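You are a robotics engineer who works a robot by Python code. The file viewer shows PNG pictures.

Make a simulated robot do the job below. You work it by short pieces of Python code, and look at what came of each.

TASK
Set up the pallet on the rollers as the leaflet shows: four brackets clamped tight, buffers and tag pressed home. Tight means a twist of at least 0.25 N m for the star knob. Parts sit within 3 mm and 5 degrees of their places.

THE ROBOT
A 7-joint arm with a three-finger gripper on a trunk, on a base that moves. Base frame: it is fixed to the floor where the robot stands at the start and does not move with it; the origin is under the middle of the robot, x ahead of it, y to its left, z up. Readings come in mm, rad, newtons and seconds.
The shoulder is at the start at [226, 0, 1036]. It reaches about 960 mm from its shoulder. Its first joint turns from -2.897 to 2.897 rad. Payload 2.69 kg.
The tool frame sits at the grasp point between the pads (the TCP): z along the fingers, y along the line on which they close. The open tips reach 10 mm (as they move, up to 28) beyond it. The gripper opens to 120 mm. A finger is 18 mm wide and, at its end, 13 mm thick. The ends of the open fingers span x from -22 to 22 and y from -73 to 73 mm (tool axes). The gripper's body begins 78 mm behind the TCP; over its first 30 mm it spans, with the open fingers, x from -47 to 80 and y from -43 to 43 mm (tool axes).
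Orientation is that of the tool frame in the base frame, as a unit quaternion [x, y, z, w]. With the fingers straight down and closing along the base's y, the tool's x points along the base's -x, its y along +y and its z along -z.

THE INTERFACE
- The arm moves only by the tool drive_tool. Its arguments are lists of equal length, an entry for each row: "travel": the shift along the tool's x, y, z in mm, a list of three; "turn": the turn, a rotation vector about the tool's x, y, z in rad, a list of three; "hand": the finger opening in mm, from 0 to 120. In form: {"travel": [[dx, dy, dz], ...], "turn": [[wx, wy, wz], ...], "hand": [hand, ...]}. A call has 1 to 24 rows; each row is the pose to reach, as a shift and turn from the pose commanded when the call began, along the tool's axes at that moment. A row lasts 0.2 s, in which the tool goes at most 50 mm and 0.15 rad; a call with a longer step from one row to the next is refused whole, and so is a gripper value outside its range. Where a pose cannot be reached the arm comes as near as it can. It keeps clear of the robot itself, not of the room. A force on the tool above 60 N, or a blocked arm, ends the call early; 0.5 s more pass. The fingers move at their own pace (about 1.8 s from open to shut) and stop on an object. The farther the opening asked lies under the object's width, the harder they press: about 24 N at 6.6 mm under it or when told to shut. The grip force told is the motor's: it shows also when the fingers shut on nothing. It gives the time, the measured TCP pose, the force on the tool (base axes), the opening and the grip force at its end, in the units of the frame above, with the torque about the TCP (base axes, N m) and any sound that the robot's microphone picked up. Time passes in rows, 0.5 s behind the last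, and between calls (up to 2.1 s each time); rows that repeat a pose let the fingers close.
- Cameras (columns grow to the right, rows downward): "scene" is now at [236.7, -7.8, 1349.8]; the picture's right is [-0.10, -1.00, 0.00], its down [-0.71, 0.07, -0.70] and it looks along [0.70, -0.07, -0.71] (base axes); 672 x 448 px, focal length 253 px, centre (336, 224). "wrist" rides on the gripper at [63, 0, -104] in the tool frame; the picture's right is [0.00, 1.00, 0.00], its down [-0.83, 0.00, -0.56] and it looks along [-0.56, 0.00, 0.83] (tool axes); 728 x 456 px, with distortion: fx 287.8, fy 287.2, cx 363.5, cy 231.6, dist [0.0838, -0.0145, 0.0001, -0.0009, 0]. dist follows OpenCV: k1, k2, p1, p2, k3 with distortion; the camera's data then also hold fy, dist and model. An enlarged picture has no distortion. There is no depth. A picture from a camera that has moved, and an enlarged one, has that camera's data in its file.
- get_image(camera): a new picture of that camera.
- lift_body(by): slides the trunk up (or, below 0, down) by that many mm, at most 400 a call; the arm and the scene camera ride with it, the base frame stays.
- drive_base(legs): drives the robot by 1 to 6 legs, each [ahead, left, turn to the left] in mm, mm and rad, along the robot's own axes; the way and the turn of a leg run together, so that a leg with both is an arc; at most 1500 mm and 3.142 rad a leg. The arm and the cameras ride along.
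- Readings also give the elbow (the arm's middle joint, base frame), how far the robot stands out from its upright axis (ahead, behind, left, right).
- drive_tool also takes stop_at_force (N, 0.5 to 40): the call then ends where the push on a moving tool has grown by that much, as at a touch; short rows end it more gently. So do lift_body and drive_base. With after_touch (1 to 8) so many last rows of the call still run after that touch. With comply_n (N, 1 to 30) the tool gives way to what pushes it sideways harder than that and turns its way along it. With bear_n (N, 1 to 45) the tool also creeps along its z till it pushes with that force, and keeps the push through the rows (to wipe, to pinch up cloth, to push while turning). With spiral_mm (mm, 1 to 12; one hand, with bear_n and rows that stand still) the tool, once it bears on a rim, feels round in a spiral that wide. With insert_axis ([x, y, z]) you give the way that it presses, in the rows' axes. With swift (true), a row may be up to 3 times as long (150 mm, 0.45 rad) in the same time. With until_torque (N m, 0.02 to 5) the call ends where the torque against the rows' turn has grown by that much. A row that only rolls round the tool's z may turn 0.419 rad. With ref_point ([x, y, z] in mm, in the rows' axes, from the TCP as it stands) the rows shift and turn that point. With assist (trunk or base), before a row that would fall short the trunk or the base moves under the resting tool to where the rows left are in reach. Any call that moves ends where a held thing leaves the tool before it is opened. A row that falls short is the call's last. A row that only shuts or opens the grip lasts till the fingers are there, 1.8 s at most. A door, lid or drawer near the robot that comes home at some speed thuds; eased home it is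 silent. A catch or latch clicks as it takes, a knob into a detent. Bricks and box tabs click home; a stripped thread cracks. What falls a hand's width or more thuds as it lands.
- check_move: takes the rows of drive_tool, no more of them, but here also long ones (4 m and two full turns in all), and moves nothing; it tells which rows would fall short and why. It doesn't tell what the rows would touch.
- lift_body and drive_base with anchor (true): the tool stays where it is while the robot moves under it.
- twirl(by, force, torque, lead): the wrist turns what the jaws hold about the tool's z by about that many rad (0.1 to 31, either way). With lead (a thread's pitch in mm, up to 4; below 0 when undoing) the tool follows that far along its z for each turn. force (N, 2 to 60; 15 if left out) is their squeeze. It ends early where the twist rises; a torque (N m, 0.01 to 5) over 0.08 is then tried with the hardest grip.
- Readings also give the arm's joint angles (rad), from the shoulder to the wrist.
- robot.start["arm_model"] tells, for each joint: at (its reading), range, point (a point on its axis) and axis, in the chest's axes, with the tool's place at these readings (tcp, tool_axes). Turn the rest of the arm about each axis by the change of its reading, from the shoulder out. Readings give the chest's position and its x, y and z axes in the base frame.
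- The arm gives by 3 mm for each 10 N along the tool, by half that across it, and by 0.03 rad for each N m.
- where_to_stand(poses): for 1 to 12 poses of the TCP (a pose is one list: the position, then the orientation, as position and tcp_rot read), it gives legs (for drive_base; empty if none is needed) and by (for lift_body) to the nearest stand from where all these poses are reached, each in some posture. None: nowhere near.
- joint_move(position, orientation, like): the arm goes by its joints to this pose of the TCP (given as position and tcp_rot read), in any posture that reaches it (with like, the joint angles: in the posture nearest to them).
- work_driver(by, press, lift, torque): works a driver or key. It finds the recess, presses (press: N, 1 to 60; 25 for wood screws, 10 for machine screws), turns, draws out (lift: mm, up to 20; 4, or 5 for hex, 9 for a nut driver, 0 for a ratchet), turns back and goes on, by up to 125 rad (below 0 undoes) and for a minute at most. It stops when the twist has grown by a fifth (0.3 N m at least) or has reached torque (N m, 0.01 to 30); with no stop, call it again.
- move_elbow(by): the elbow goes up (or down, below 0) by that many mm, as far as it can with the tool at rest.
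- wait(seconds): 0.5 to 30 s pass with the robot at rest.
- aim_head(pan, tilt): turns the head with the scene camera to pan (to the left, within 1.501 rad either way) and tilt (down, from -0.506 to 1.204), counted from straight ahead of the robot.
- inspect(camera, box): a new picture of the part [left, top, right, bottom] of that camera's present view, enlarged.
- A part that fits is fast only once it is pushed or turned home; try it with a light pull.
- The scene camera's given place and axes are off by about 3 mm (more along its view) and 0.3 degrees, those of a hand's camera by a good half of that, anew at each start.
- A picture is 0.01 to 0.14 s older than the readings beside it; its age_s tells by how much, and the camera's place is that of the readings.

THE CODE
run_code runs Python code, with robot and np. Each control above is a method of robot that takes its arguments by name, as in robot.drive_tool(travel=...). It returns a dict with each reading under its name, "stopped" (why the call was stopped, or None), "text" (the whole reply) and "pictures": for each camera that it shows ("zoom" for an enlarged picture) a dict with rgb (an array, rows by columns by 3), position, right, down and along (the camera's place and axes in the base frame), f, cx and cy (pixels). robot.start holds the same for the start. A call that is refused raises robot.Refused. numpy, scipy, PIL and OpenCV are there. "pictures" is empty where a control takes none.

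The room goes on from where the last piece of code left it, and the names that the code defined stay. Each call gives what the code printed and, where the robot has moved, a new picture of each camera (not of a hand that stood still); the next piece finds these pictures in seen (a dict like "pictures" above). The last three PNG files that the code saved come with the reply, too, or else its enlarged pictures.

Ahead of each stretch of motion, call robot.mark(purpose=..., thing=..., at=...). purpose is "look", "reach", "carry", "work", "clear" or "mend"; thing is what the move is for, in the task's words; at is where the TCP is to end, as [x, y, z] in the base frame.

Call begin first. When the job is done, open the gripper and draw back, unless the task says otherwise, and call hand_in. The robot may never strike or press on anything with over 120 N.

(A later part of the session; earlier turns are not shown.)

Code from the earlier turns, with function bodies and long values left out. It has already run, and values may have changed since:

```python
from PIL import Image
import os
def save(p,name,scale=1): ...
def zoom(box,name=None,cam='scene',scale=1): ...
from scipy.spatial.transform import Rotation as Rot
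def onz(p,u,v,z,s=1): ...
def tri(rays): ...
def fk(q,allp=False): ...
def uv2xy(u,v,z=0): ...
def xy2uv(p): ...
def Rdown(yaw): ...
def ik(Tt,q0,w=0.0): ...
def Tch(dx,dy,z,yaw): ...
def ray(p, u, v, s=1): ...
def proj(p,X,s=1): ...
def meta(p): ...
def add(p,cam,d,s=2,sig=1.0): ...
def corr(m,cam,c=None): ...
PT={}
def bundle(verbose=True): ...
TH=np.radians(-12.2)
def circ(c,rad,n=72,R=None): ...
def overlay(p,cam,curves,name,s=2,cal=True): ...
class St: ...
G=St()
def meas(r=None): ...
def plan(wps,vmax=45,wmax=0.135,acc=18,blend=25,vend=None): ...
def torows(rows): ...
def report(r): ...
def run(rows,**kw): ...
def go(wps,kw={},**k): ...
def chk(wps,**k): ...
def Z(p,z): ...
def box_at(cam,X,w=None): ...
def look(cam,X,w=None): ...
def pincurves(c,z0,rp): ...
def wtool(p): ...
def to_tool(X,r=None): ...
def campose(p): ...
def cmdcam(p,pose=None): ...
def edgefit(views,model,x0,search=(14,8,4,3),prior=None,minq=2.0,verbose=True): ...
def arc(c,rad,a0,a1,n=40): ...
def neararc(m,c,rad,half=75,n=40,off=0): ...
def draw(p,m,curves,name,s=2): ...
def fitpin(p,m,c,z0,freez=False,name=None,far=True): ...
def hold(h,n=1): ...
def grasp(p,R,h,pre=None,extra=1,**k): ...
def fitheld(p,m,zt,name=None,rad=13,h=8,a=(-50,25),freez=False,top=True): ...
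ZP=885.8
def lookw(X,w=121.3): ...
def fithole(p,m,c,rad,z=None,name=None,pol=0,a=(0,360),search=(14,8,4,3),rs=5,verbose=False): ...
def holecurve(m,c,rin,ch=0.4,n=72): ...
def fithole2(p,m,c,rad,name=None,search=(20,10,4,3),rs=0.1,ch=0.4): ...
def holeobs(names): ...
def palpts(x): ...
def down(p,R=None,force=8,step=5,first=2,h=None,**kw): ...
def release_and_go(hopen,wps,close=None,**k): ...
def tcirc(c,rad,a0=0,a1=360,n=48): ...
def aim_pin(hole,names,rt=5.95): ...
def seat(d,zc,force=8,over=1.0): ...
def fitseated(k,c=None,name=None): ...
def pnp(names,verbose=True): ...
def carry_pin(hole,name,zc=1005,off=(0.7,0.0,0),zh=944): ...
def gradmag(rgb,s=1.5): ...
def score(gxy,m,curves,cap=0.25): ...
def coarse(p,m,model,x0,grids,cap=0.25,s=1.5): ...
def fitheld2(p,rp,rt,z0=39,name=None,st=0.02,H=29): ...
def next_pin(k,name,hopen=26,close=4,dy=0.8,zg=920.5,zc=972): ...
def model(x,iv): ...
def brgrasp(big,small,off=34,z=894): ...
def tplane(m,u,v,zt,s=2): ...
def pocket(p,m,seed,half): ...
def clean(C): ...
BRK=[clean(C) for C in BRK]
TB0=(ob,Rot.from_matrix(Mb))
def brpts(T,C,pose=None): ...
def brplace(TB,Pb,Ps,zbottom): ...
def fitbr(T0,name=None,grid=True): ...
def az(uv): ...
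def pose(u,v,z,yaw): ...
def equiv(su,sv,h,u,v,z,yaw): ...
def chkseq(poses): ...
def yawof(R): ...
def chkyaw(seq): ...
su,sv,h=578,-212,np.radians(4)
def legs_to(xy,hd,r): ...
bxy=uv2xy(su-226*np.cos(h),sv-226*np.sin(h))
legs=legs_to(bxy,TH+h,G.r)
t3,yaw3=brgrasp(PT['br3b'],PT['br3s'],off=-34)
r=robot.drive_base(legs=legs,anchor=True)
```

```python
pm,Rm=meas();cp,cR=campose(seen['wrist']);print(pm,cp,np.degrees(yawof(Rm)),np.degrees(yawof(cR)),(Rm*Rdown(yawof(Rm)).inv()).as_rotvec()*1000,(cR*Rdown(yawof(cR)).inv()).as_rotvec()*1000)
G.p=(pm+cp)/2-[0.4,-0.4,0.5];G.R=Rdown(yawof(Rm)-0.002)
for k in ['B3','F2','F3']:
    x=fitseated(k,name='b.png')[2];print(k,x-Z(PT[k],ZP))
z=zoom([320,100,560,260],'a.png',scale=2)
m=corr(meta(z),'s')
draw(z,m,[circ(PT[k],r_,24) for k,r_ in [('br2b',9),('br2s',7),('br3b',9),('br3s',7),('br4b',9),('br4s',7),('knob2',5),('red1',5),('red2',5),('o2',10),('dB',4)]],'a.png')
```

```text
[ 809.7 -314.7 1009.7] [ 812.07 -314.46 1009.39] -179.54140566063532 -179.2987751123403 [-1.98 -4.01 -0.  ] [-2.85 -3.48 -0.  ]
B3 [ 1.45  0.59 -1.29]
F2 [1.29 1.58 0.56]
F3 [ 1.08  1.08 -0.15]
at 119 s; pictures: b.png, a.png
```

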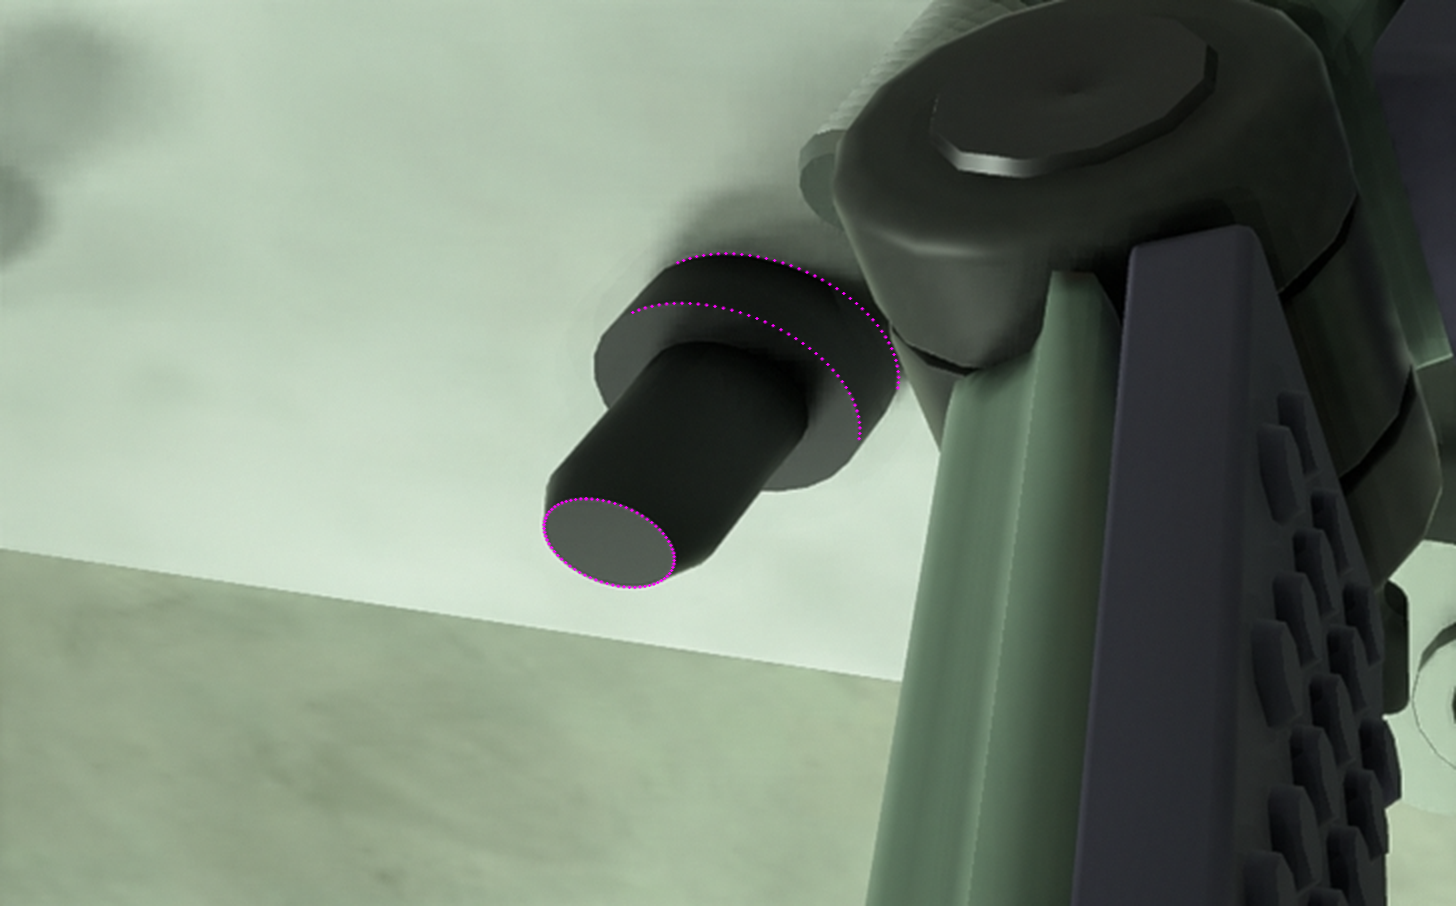

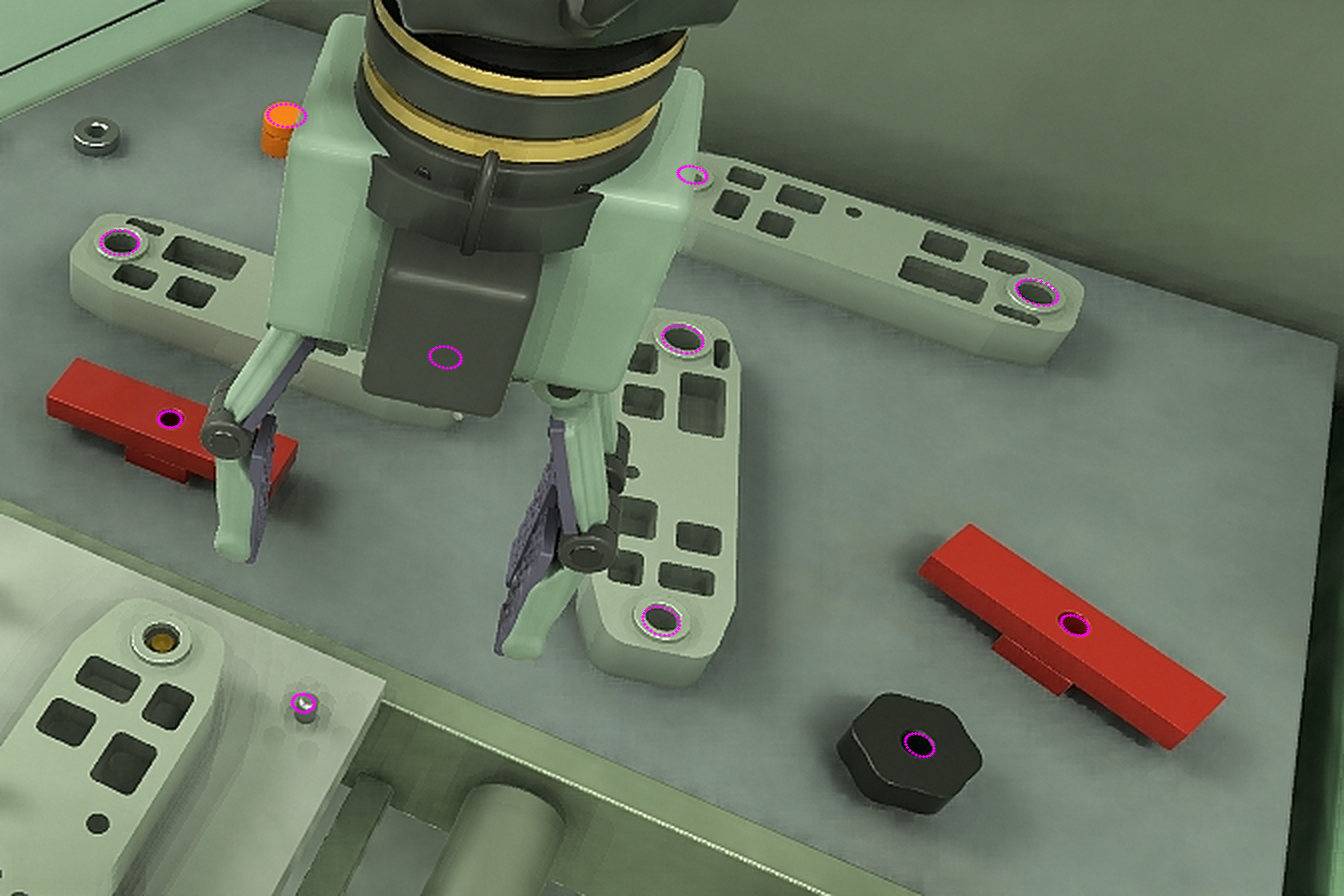

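```python
G.p=G.p-[0.6,0.8,0]
t3,yaw3=brgrasp(PT['br3b'],PT['br3s'],off=-34,z=894.5);Rg3=Rdown(yaw3)
robot.mark(purpose='reach',thing='second bracket',at=list(t3))
r=grasp(t3,Rg3,40,pre=[(Z(t3,975),Rg3,76)],blend=40,acc=15)
```

```text
t 121.8 pos [ 951.1 -425.2  897.7] err [ 0.22 -0.06  3.2 ] rerr(mrad) [ 0.06 -6.   -3.4 ] F [-0.1, 0.5, 0.3] T [-0.04, -0.01, 0.02] w 56.7 gf 23.7 stop None
    mean force: [-1.02, 0.37, -0.01] | joint angles: [-0.981, 1.747, 1.429, 1.991, -1.784, -1.621, 1.943] | joints allow a turn about the tool's z of: [1.047, -5.061]
at 122 s; pictures: scene, wrist
```

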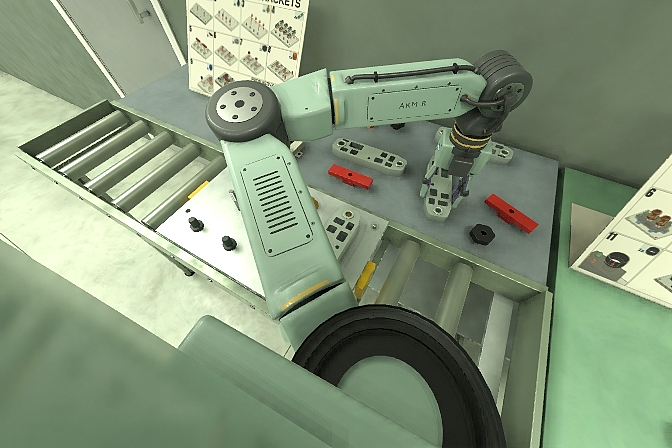

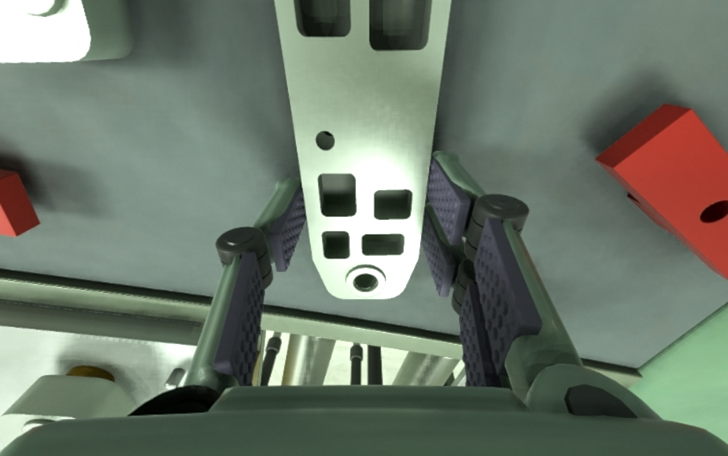

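```python
def fitbr2(T0,name=None,grid=True):
    p1=zoom([270,120,470,300],cam='wrist');p2=zoom([280,0,460,112],cam='wrist')
    views=[(p1['rgb'],cmdcam(p1)),(p2['rgb'],cmdcam(p2))]
    def T(x):
        dR=Rot.from_rotvec(np.array(x[3:6])/1000);return (dR.apply(T0[0]-[0,0,15])+[0,0,15]+x[:3],dR*T0[1])
    def model(x,iv):
        if iv==0: return [(brpts(T(x),BRK[i]),0) for i in [2,3,4]]
        o=[]
        for i in [0,1]:
            C=BRK[i];k=np.roll(np.arange(len(C)),0);C=C[C[:,0]>49];o.append((brpts(T(x),C),0))
        return o
    x0=np.zeros(6)
    if grid: x0=coarse(p1,views[0][1],model,x0,[np.arange(-5,5.1,0.5),np.arange(-1.5,1.6,0.5),np.arange(-4,4.1,1)],cap=1.0,s=2)
    x=edgefit(views,model,x0,search=(16,8,4,3),minq=3)
    if name: draw(p1,views[0][1],model(x,0),name);draw(p2,views[1][1],model(x,1),'b.png')
    return T(x)
TB1=(TB0[0]+[70,0,2],TB0[1])
TB=fitbr2(TB1,'a.png');print(TB[0])
```

```text
fit n 181 med 0.25 x [  1.01   0.62   1.08  -2.1   -0.26 -23.7 ]
[117.74   0.35  13.81]
at 122 s; pictures: a.png, b.png
```

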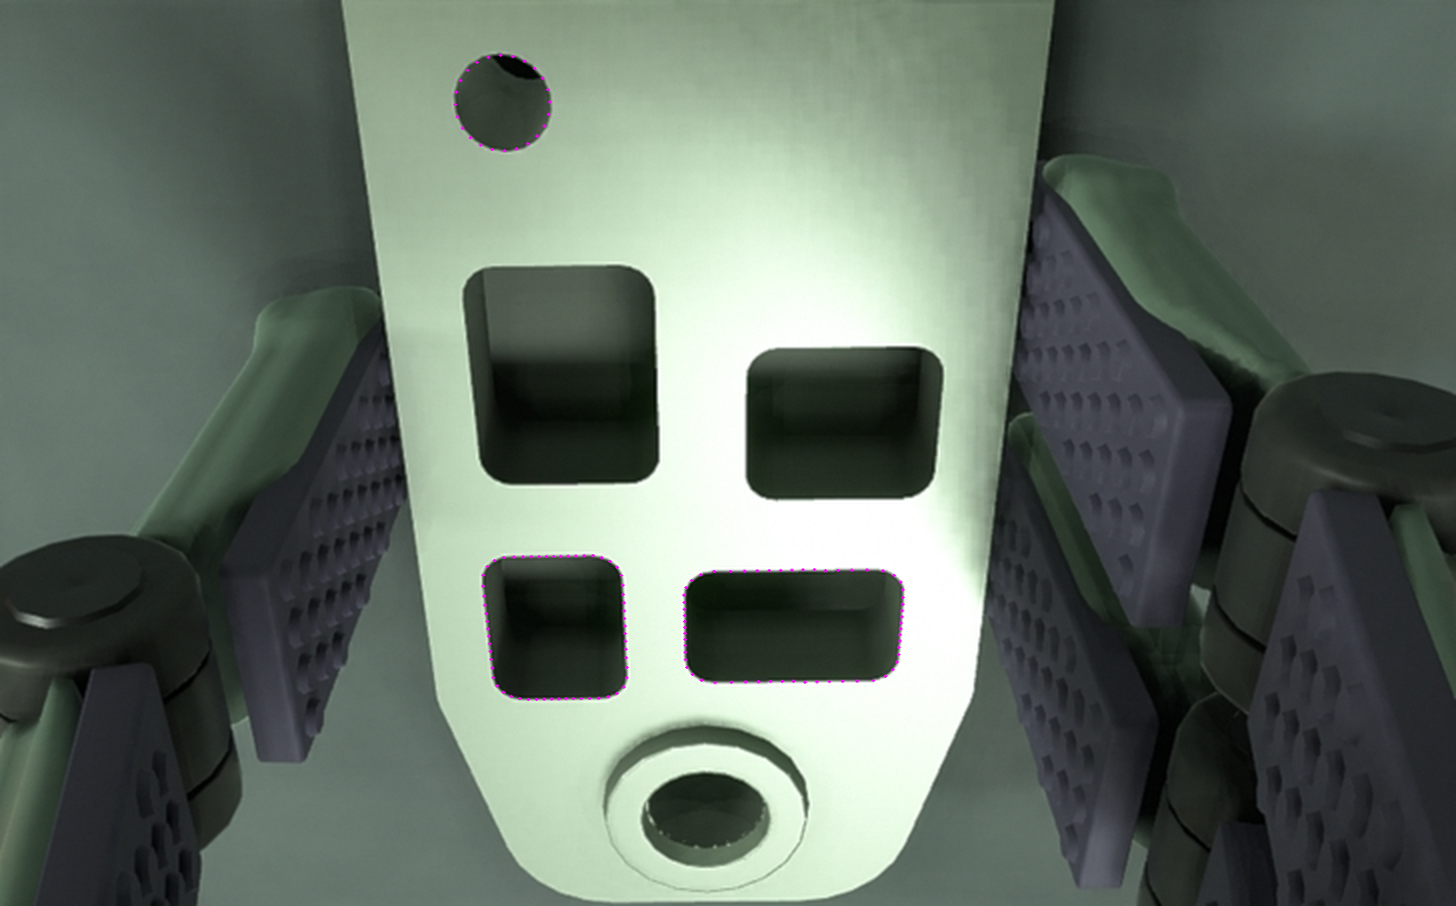

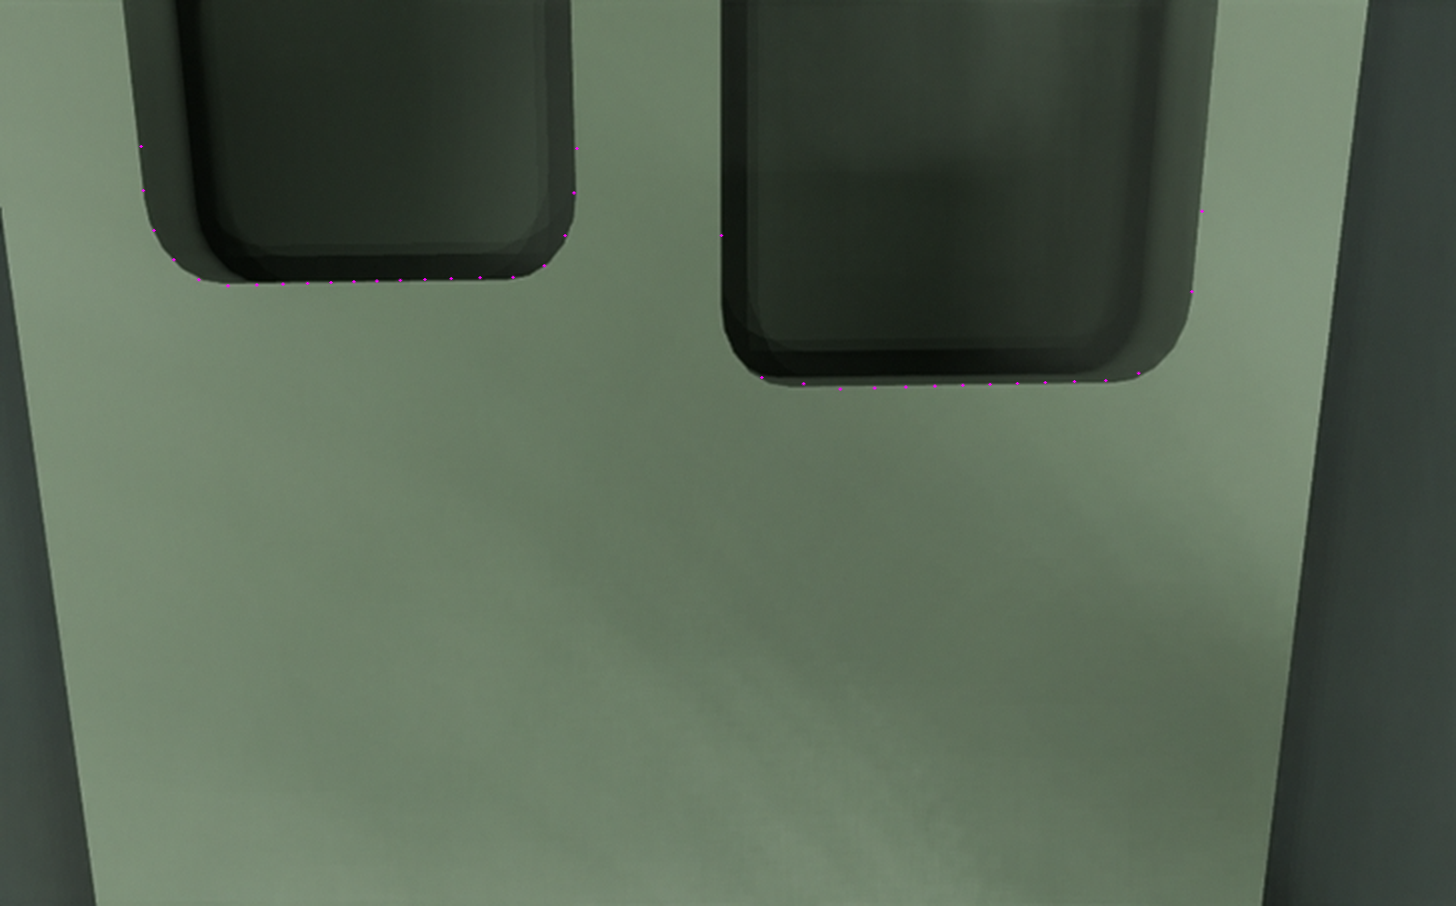

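```python
p3,R3=brplace(TB1,PT['F3']+[0.5,0,0],PT['B3']+[0.3,0,0],ZP+8)
y0=yawof(G.R);y1=yawof(R3);print(np.degrees([y0,y1]),p3)
Ry=lambda f:Rdown(y0+(y1-y0)*f)
a=Z(G.p,945);b=Z(p3,1003)
wps=[(a,None,None),(Z(a+(b-a)*0.35,1003),Ry(0.36),None),(b,R3,None),(Z(p3,972),None,None)]
rows=plan(wps,blend=30,acc=22,vmax=48,wmax=0.149,vend=14);print(len(rows))
print(robot.check_move(**torows(rows[:24]))['text'])
if len(rows)<=24:
    robot.mark(purpose='carry',thing='second bracket',at=list(p3))
    r=run(rows)
```

```text
[-178.89  -11.69] [ 788.41 -146.52  928.5 ]
23
every row is in reach
t 126.9 pos [ 788.7 -145.6  974.5] err [0.29 0.92 2.5 ] rerr(mrad) [-0.41 -3.98 -4.31] F [0.5, 0.1, -4.2] T [-0.05, -0.15, 0.01] w 55.8 gf 24.2 stop None
    joint angles: [-1.991, 1.88, 1.178, 2.239, -2.056, -1.667, -0.279] | joints allow a turn about the tool's z of: [3.316, -0.175]
at 127 s; pictures: scene, wrist
```

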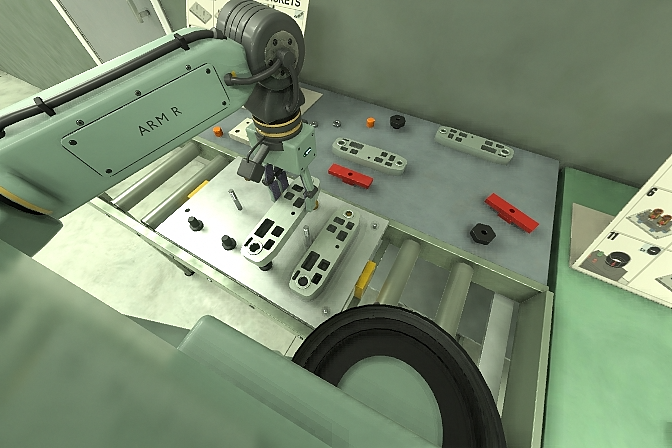

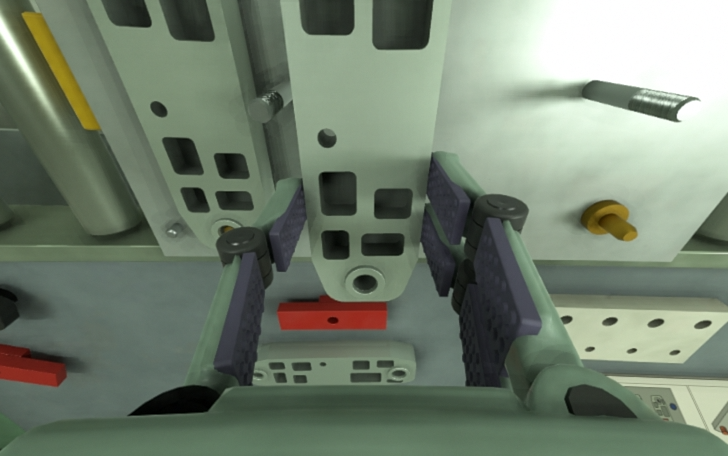

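```python
# pallet frame: origin at plate centre, x away from the robot, y left, z from the plate top
PF={}
for i in range(4):
    PF['F%d'%(i+1)]=np.array([-80,135-90*i+2.0,0.]);PF['B%d'%(i+1)]=np.array([85,135-90*i+0.15,0.])
PF.update({'S1':np.array([0,90,0.]),'S2':np.array([0,-90,0.]),'dB':np.array([99.5,-188,0.]),'dF':np.array([-100.5,-188,0.]),'tag':np.array([-60,189,0.])})
PAL=np.array([762.6,-94.9,np.radians(-12.45),1.5,4,-3])   # cx,cy,ang,dz,tilt mrad
def palT(x):
    """pallet -> commanded-tool-consistent frame (the tool's dz and tilt are moved onto the pallet)"""
    Rt=Rot.from_rotvec([x[4]/1000,x[5]/1000,0]);Rp=Rot.from_euler('z',x[2]);o=np.array([x[0],x[1],ZP])
    return lambda C: G.p+Rt.inv().apply(o+Rp.apply(C)-G.p-[0,0,x[3]])
def seg(a,b,n=40): return np.linspace(np.array(a,float),np.array(b,float),n)
def camP(x,m):
    Rp=Rot.from_euler('z',x[2]);return Rp.inv().apply(m['position']-[x[0],x[1],ZP-x[3]])
def f_pin(k):
    c=PF[k];rt=5.95 if k[0]=='F' else 3.95
    return lambda cam:[neararc({'position':cam},c,12.93,70,25),neararc({'position':cam},c+[0,0,8],12.93,70,25),arc(c+[0,0,29],rt,0,6.28,30)],c+[0,0,14],150
def f_cyl(c,rad,z0,z1,base=True):
    def f(cam):
        d=cam-c;a=np.arctan2(d[1],d[0]);b=np.arccos(rad/np.hypot(d[0],d[1]));o=[]
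        for s in (1,-1):
            e=c+rad*np.array([np.cos(a+s*b),np.sin(a+s*b),0]);o.append(seg(e+[0,0,z0],e+[0,0,z1],20))
        if base: o.append(neararc({'position':cam},c,rad,70,20))
        return o
    return f,c+[0,0,(z0+z1)/2],(150 if z1-z0>20 else 121)
def f_line(a,b): return (lambda cam:[seg(a,b)]),(np.array(a,float)+b)/2,150
def palfit(feats,x0=None,names=('a.png',),prior=(3,3,0.004,2,2.5,2.5),search=(24,12,6,3)):
    x0=PAL.copy() if x0 is None else np.array(x0,float)
    ps=[lookw(palT(x0)(c),w) for f,c,w in feats];views=[(p['rgb'],cmdcam(p)) for p in ps]
    def model(x,iv):
        T=palT(x);return [(T(C),0) for C in feats[iv][0](camP(x,views[iv][1]))]
    x=edgefit(views,model,x0,search=search,prior=np.array(prior)/3,minq=1.0)
    ims=[]
    for iv,p in enumerate(ps):
        draw(p,views[iv][1],model(x,iv),'t.png',1);ims.append(np.array(Image.open('t.png').resize((728,453))))
    os.remove('t.png')
    if len(ims)%2: ims.append(ims[0]*0)
    Image.fromarray(np.vstack([np.hstack(ims[i:i+2]) for i in range(0,len(ims),2)])).save(names[0])
    print('pallet',x[:2],np.degrees(x[2]),'dz',x[3],'tilt',x[4:])
    return x
def palw(x,C): return np.array([x[0],x[1],ZP])+Rot.from_euler('z',x[2]).apply(C)
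def toolw(x): return (G.p+[0,0,x[3]],Rot.from_rotvec([x[4]/1000,x[5]/1000,0])*G.R)
x0=PAL.copy();x0[3]=3;x0[2]=np.radians(-12.1)
feats=[f_pin('B1'),f_cyl(PF['S1'],5,2,35),f_cyl(PF['dB'],4,1,9),f_line([130,150,0],[130,205,0]),f_line([130,-205,0],[130,-170,0]),f_line([70,-210,0],[125,-210,0])]
xp=palfit(feats,x0,search=(30,15,6,3))
```

```text
fit n 299 med 0.56 x [762.08 -95.87  -0.21   4.33   4.24  -6.37]
pallet [762.08 -95.87] -12.241105205427724 dz 4.329364381070516 tilt [ 4.24 -6.37]
at 127 s; pictures: a.png
```

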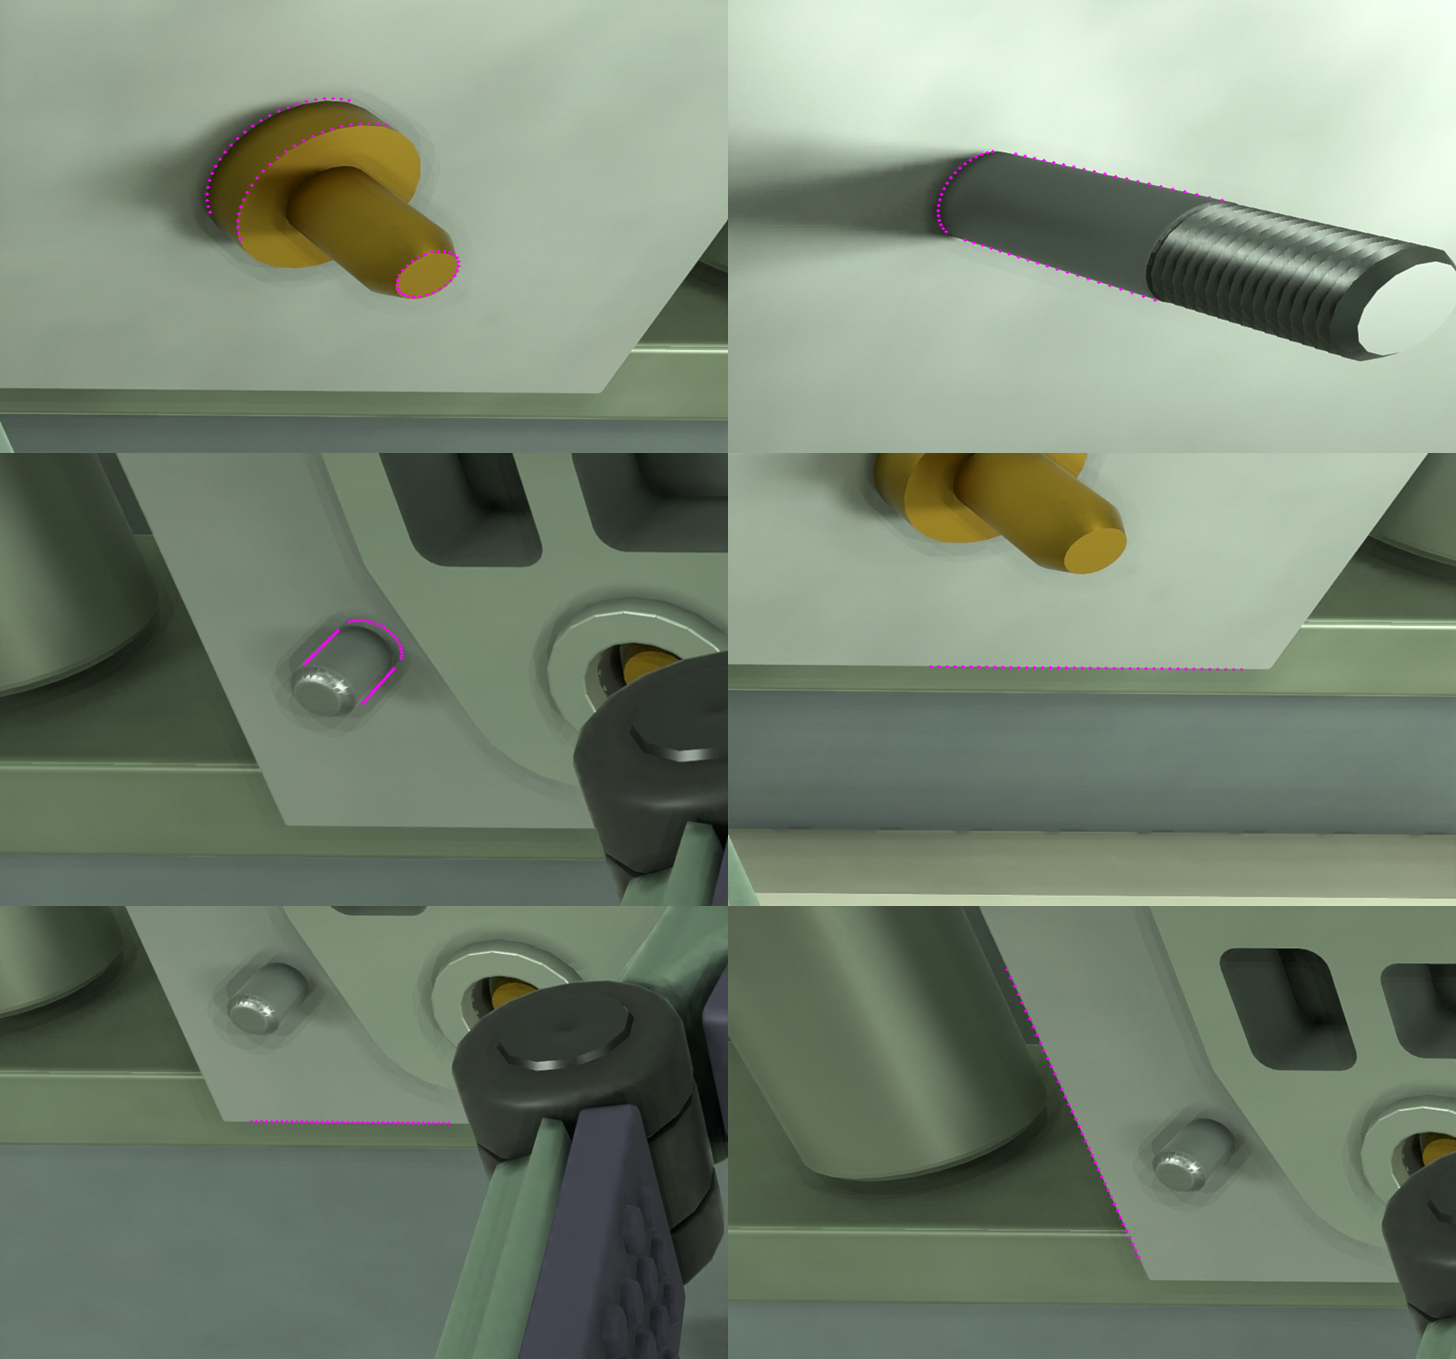

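```python
def brcorr(TB,xp,i):
    pose=toolw(xp)
    bb=brpts(TB,np.array([[0,0,-22],[165,0,-22.]]),pose)
    Pb,Ps=palw(xp,PF['F%d'%i]),palw(xp,PF['B%d'%i]);print('bores',bb,'to go',Pb-bb[0],Ps-bb[1])
    pt,Rt=brplace(TB,Pb,Ps,ZP+8)
    dR=Rt*pose[1].inv();d=pt-pose[0]
    print('shift',d,'turn mrad',dR.as_rotvec()*1000)
    return d,dR
TB=fitbr2((TB1[0]+[1,0,-1],TB1[1]),'a.png');print(TB[0])
d,dR=brcorr(TB,xp,3)
```

```text
fit n 181 med 0.25 x [  0.24   0.77   2.55  12.34 -46.29 -10.11]
[117.99   2.09  19.73]
bores [[ 674.5  -120.86  934.01]
 [ 835.46 -156.11  942.56]] to go [  0.29  -0.07 -48.21] [  0.18  -1.61 -56.76]
shift [  1.98  -1.8  -46.32] turn mrad [17.23 49.23 -9.1 ]
at 127 s; pictures: a.png, b.png
```

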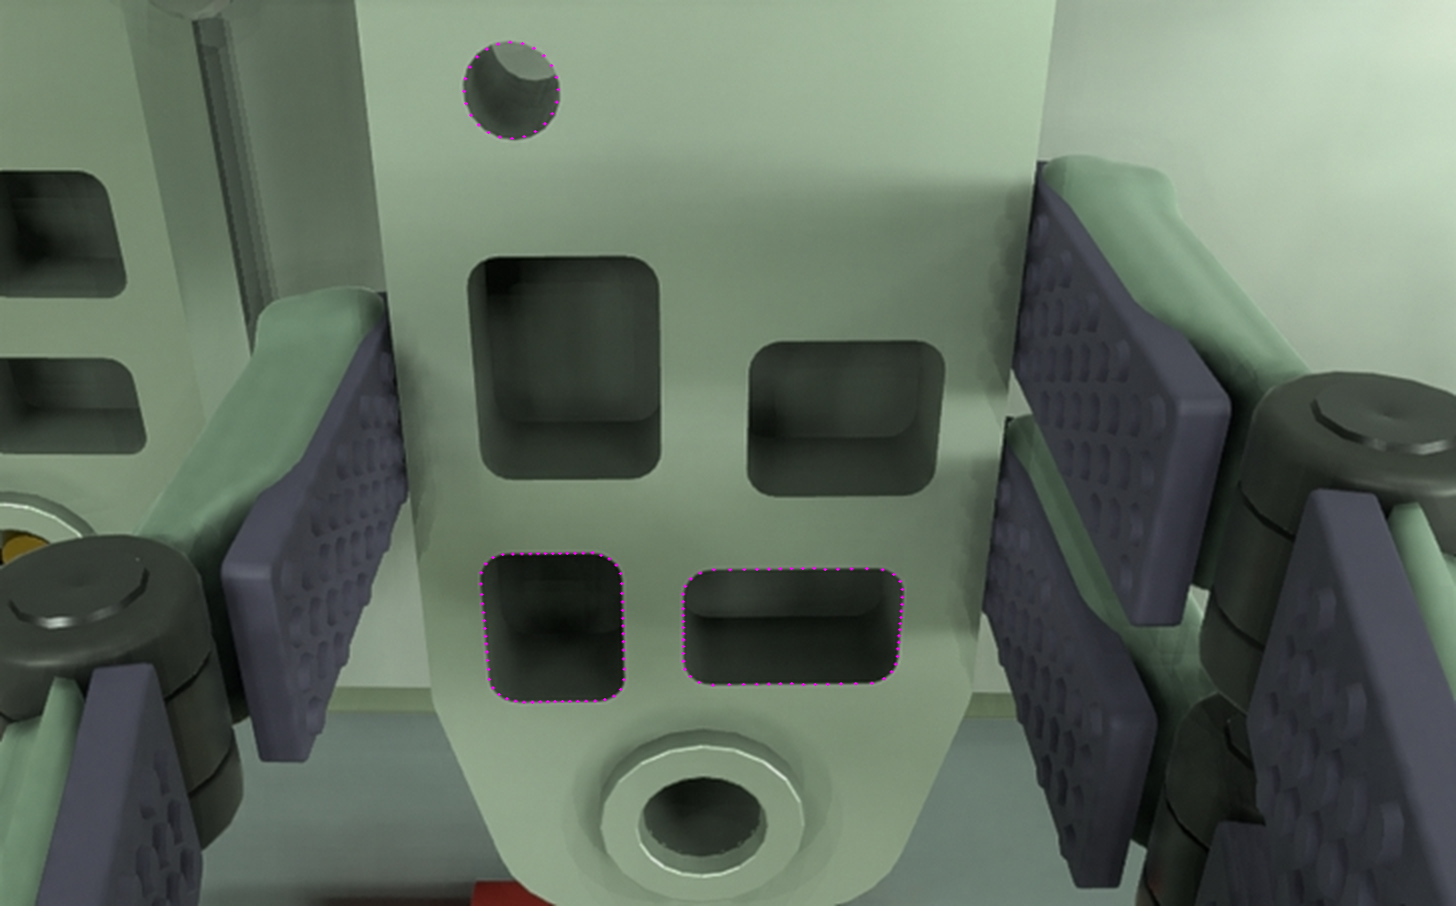

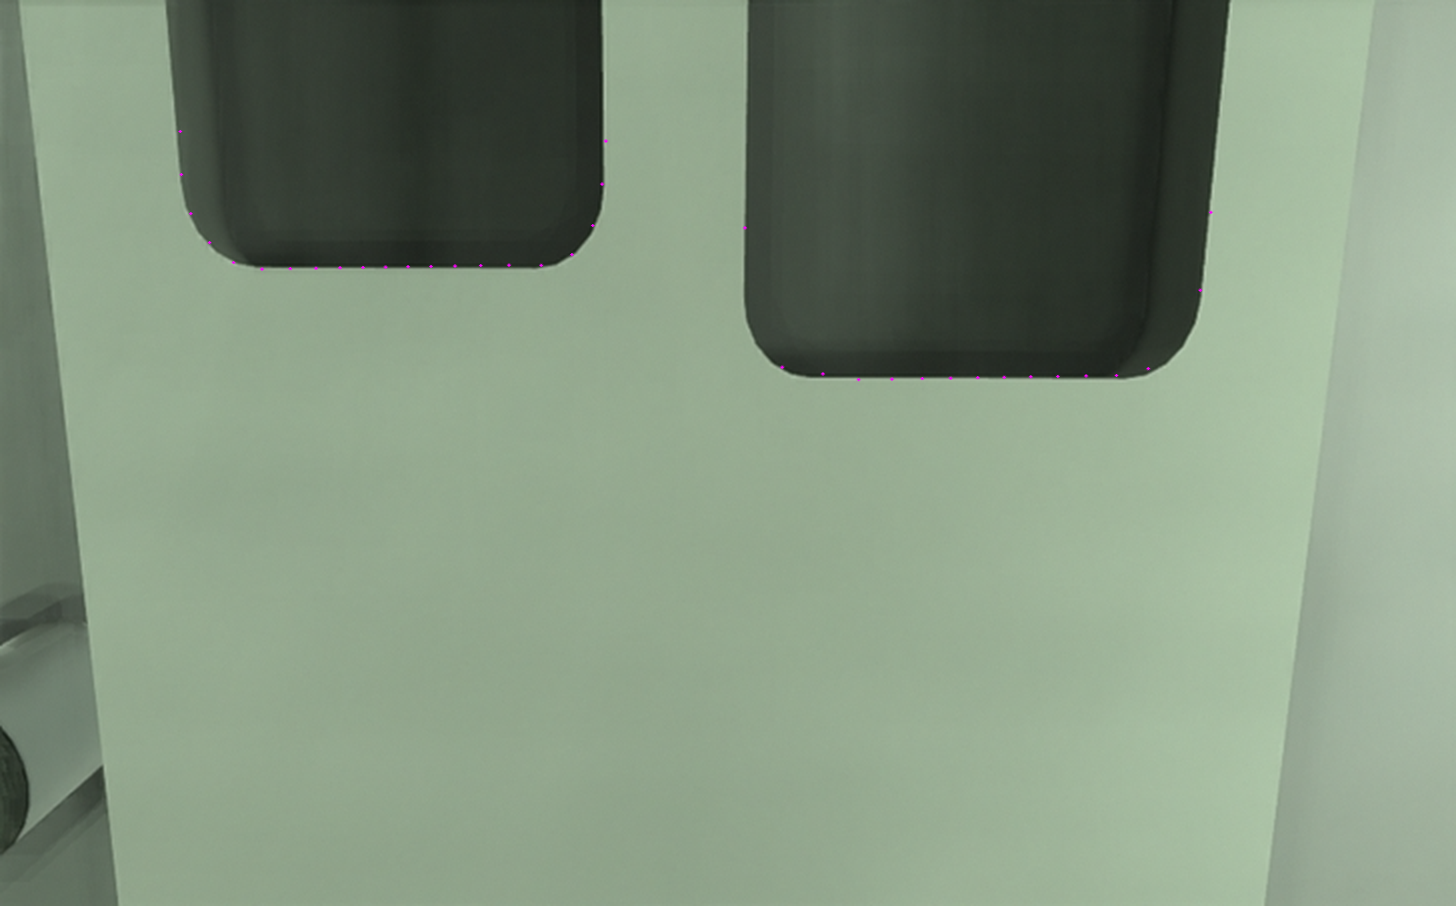

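```python
r=down(G.p+d-[0,0,0.8],R=dR*G.R,force=10,first=3)
```

```text
t 129.2 pos [ 789.9 -148.3  929.6] err [-0.49  0.01  4.72] rerr(mrad) [ 1.49 -2.89 -3.44] F [0.0, 0.5, 0.5] T [0.02, -0.28, -0.05] w 55.8 gf 23.8 stop None
    joint angles: [-1.946, 1.855, 1.306, 2.281, -1.967, -1.628, -0.312] | joints allow a turn about the tool's z of: [3.316, -0.524]
at 129 s; pictures: scene, wrist
```

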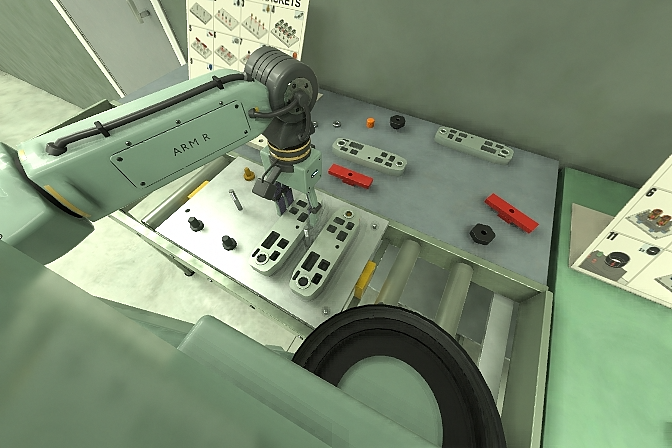

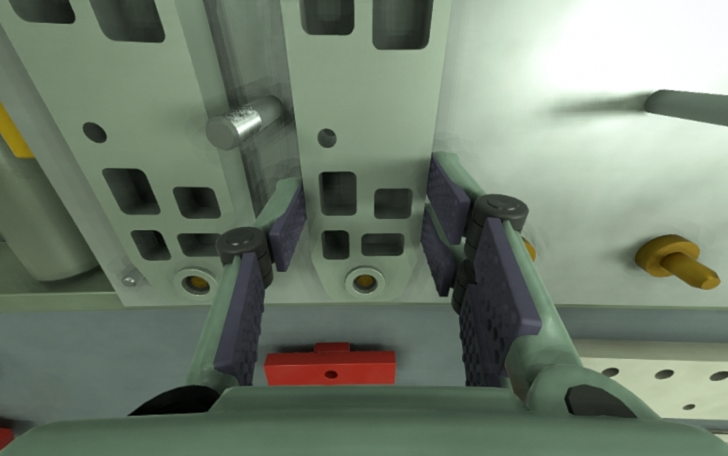

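```python
G.p[2]+=3.0
t2,yaw2=brgrasp(PT['br2b'],PT['br2s'],off=-34,z=892);Rg2=Rdown(yaw2)
robot.mark(purpose='reach',thing='third bracket',at=list(t2))
r=release_and_go(68,[(Z(G.p,992),None,None),(Z(t2,965),Rg2,76),(t2,None,None)],close=40,blend=30,acc=18,vend=6,vmax=48,wmax=0.148)
TB1=(TB0[0]+[70,0,-2],TB0[1])
TB=fitbr2(TB1,'a.png');print(TB[0])
```

```text
t 135.0 pos [1034.7 -274.1  892. ] err [ 0.56 -0.01  0.  ] rerr(mrad) [ 0.99 -4.36  2.47] F [-0.3, -0.6, -0.7] T [0.02, -0.1, -0.02] w 55.8 gf 23.8 stop None
    mean force: [-0.01, -0.18, 0.16] | joint angles: [-1.14, 1.688, 1.447, 1.695, -1.7, -1.676, 1.045] | joints allow a turn about the tool's z of: [1.92, -4.189]
fit n 181 med 0.26 x [ -0.78   0.78  -1.53   2.62   3.11 -15.51]
[115.94   1.49   6.81]
at 135 s; pictures: scene, wrist, a.png, b.png
```

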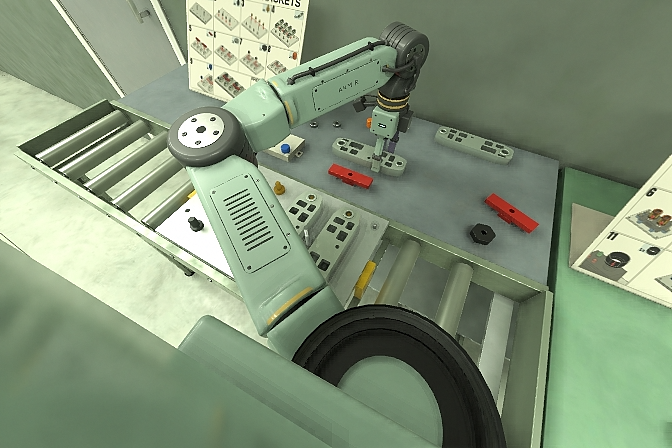

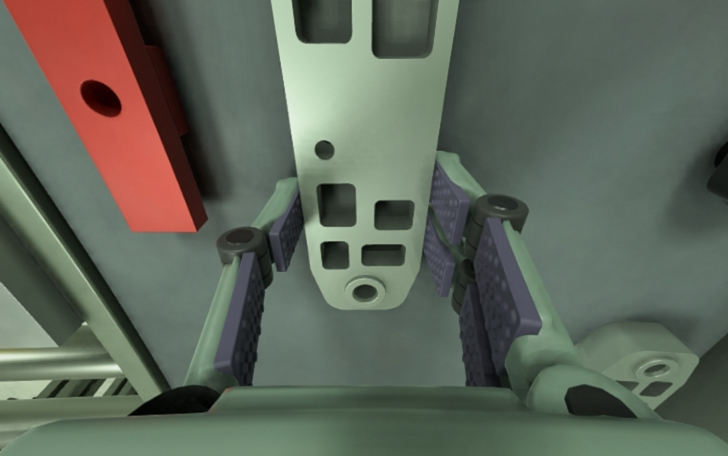

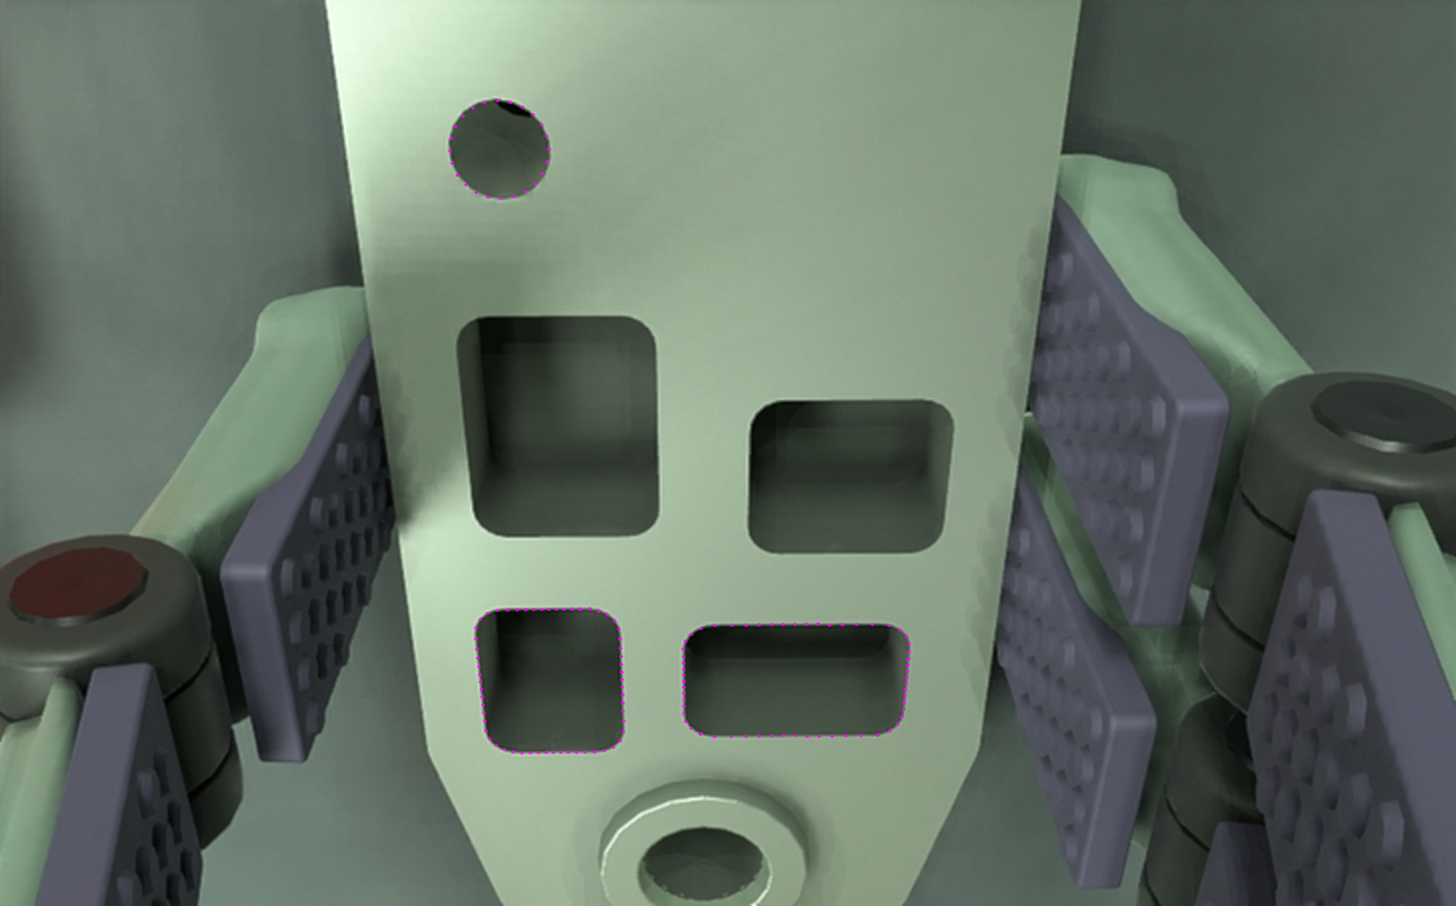

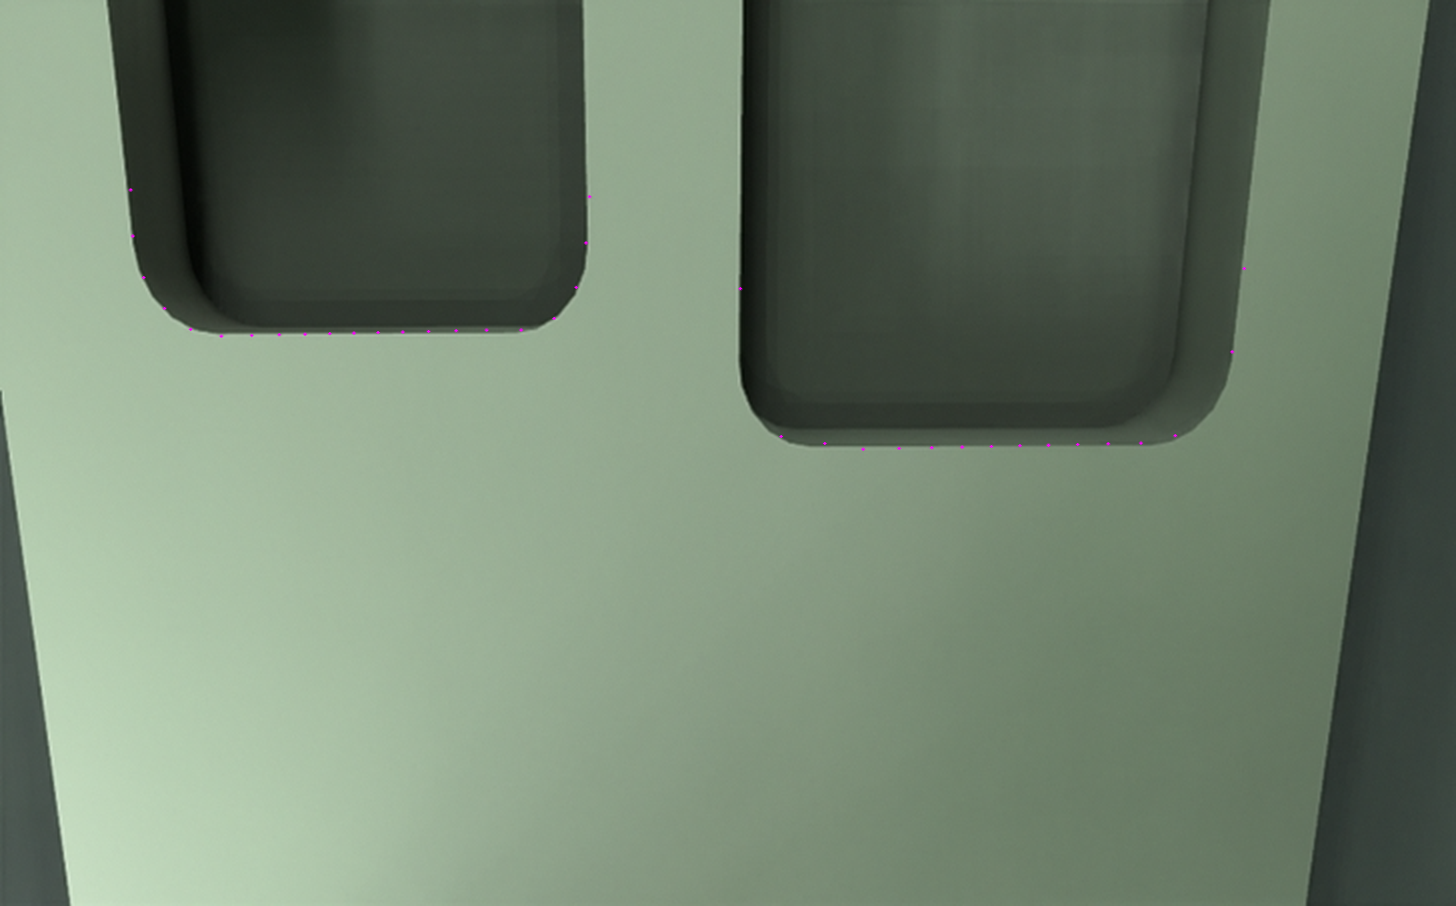

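```python
def carry_br(TB,i,name,zc=1000,zh=966,out=None):
    p,R=brplace(TB,palw(xp,PF['F%d'%i]),palw(xp,PF['B%d'%i]),ZP+8)
    y0=yawof(G.R);y1=yawof(R);R=Rdown(y1);print(np.degrees([y0,y1]),p)
    Ry=lambda f:Rdown(y0+(y1-y0)*f)
    a=Z(G.p,945);b=Z(p,zc)
    if out is None: wps=[(a,None,None),(Z(a+(b-a)*0.3,zc),Ry(0.25),None),(b,R,None),(Z(p,zh),None,None)]
    else: wps=[(Z(G.p,925),None,None),(Z(G.p+out,zc-25),None,None),(b,R,None),(Z(p,zh),None,None)]
    rows=plan(wps,blend=30,acc=11,vmax=45,wmax=0.14,vend=9);print(len(rows))
    t=robot.check_move(**torows(rows))['text'];print(t);assert t.startswith('every')
    robot.mark(purpose='carry',thing=name,at=list(p))
    return run(rows)
r=carry_br(TB,2,'third bracket')
TB=fitbr2(TB,'a.png');print(TB[0])
x0=xp.copy();x0[3]=1.3
```

```text
[-101.43  -12.53] [806.7  -59.59 922.96]
17
every row is in reach
t 138.8 pos [807.4 -58.7 964.4] err [ 0.7   0.89 -1.6 ] rerr(mrad) [-4.41 -3.54  0.2 ] F [-0.3, 0.4, -4.0] T [-0.03, -0.16, 0.0] w 55.8 gf 24.4 stop None
    joint angles: [-2.0, 1.82, 1.267, 2.04, -1.937, -1.71, -0.04] | joints allow a turn about the tool's z of: [3.142, -0.698]
fit n 181 med 0.26 x [  0.45   0.05   0.78   4.85 -74.32   7.51]
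[116.66   2.43  16.23]
at 139 s; pictures: scene, wrist, a.png, b.png
```

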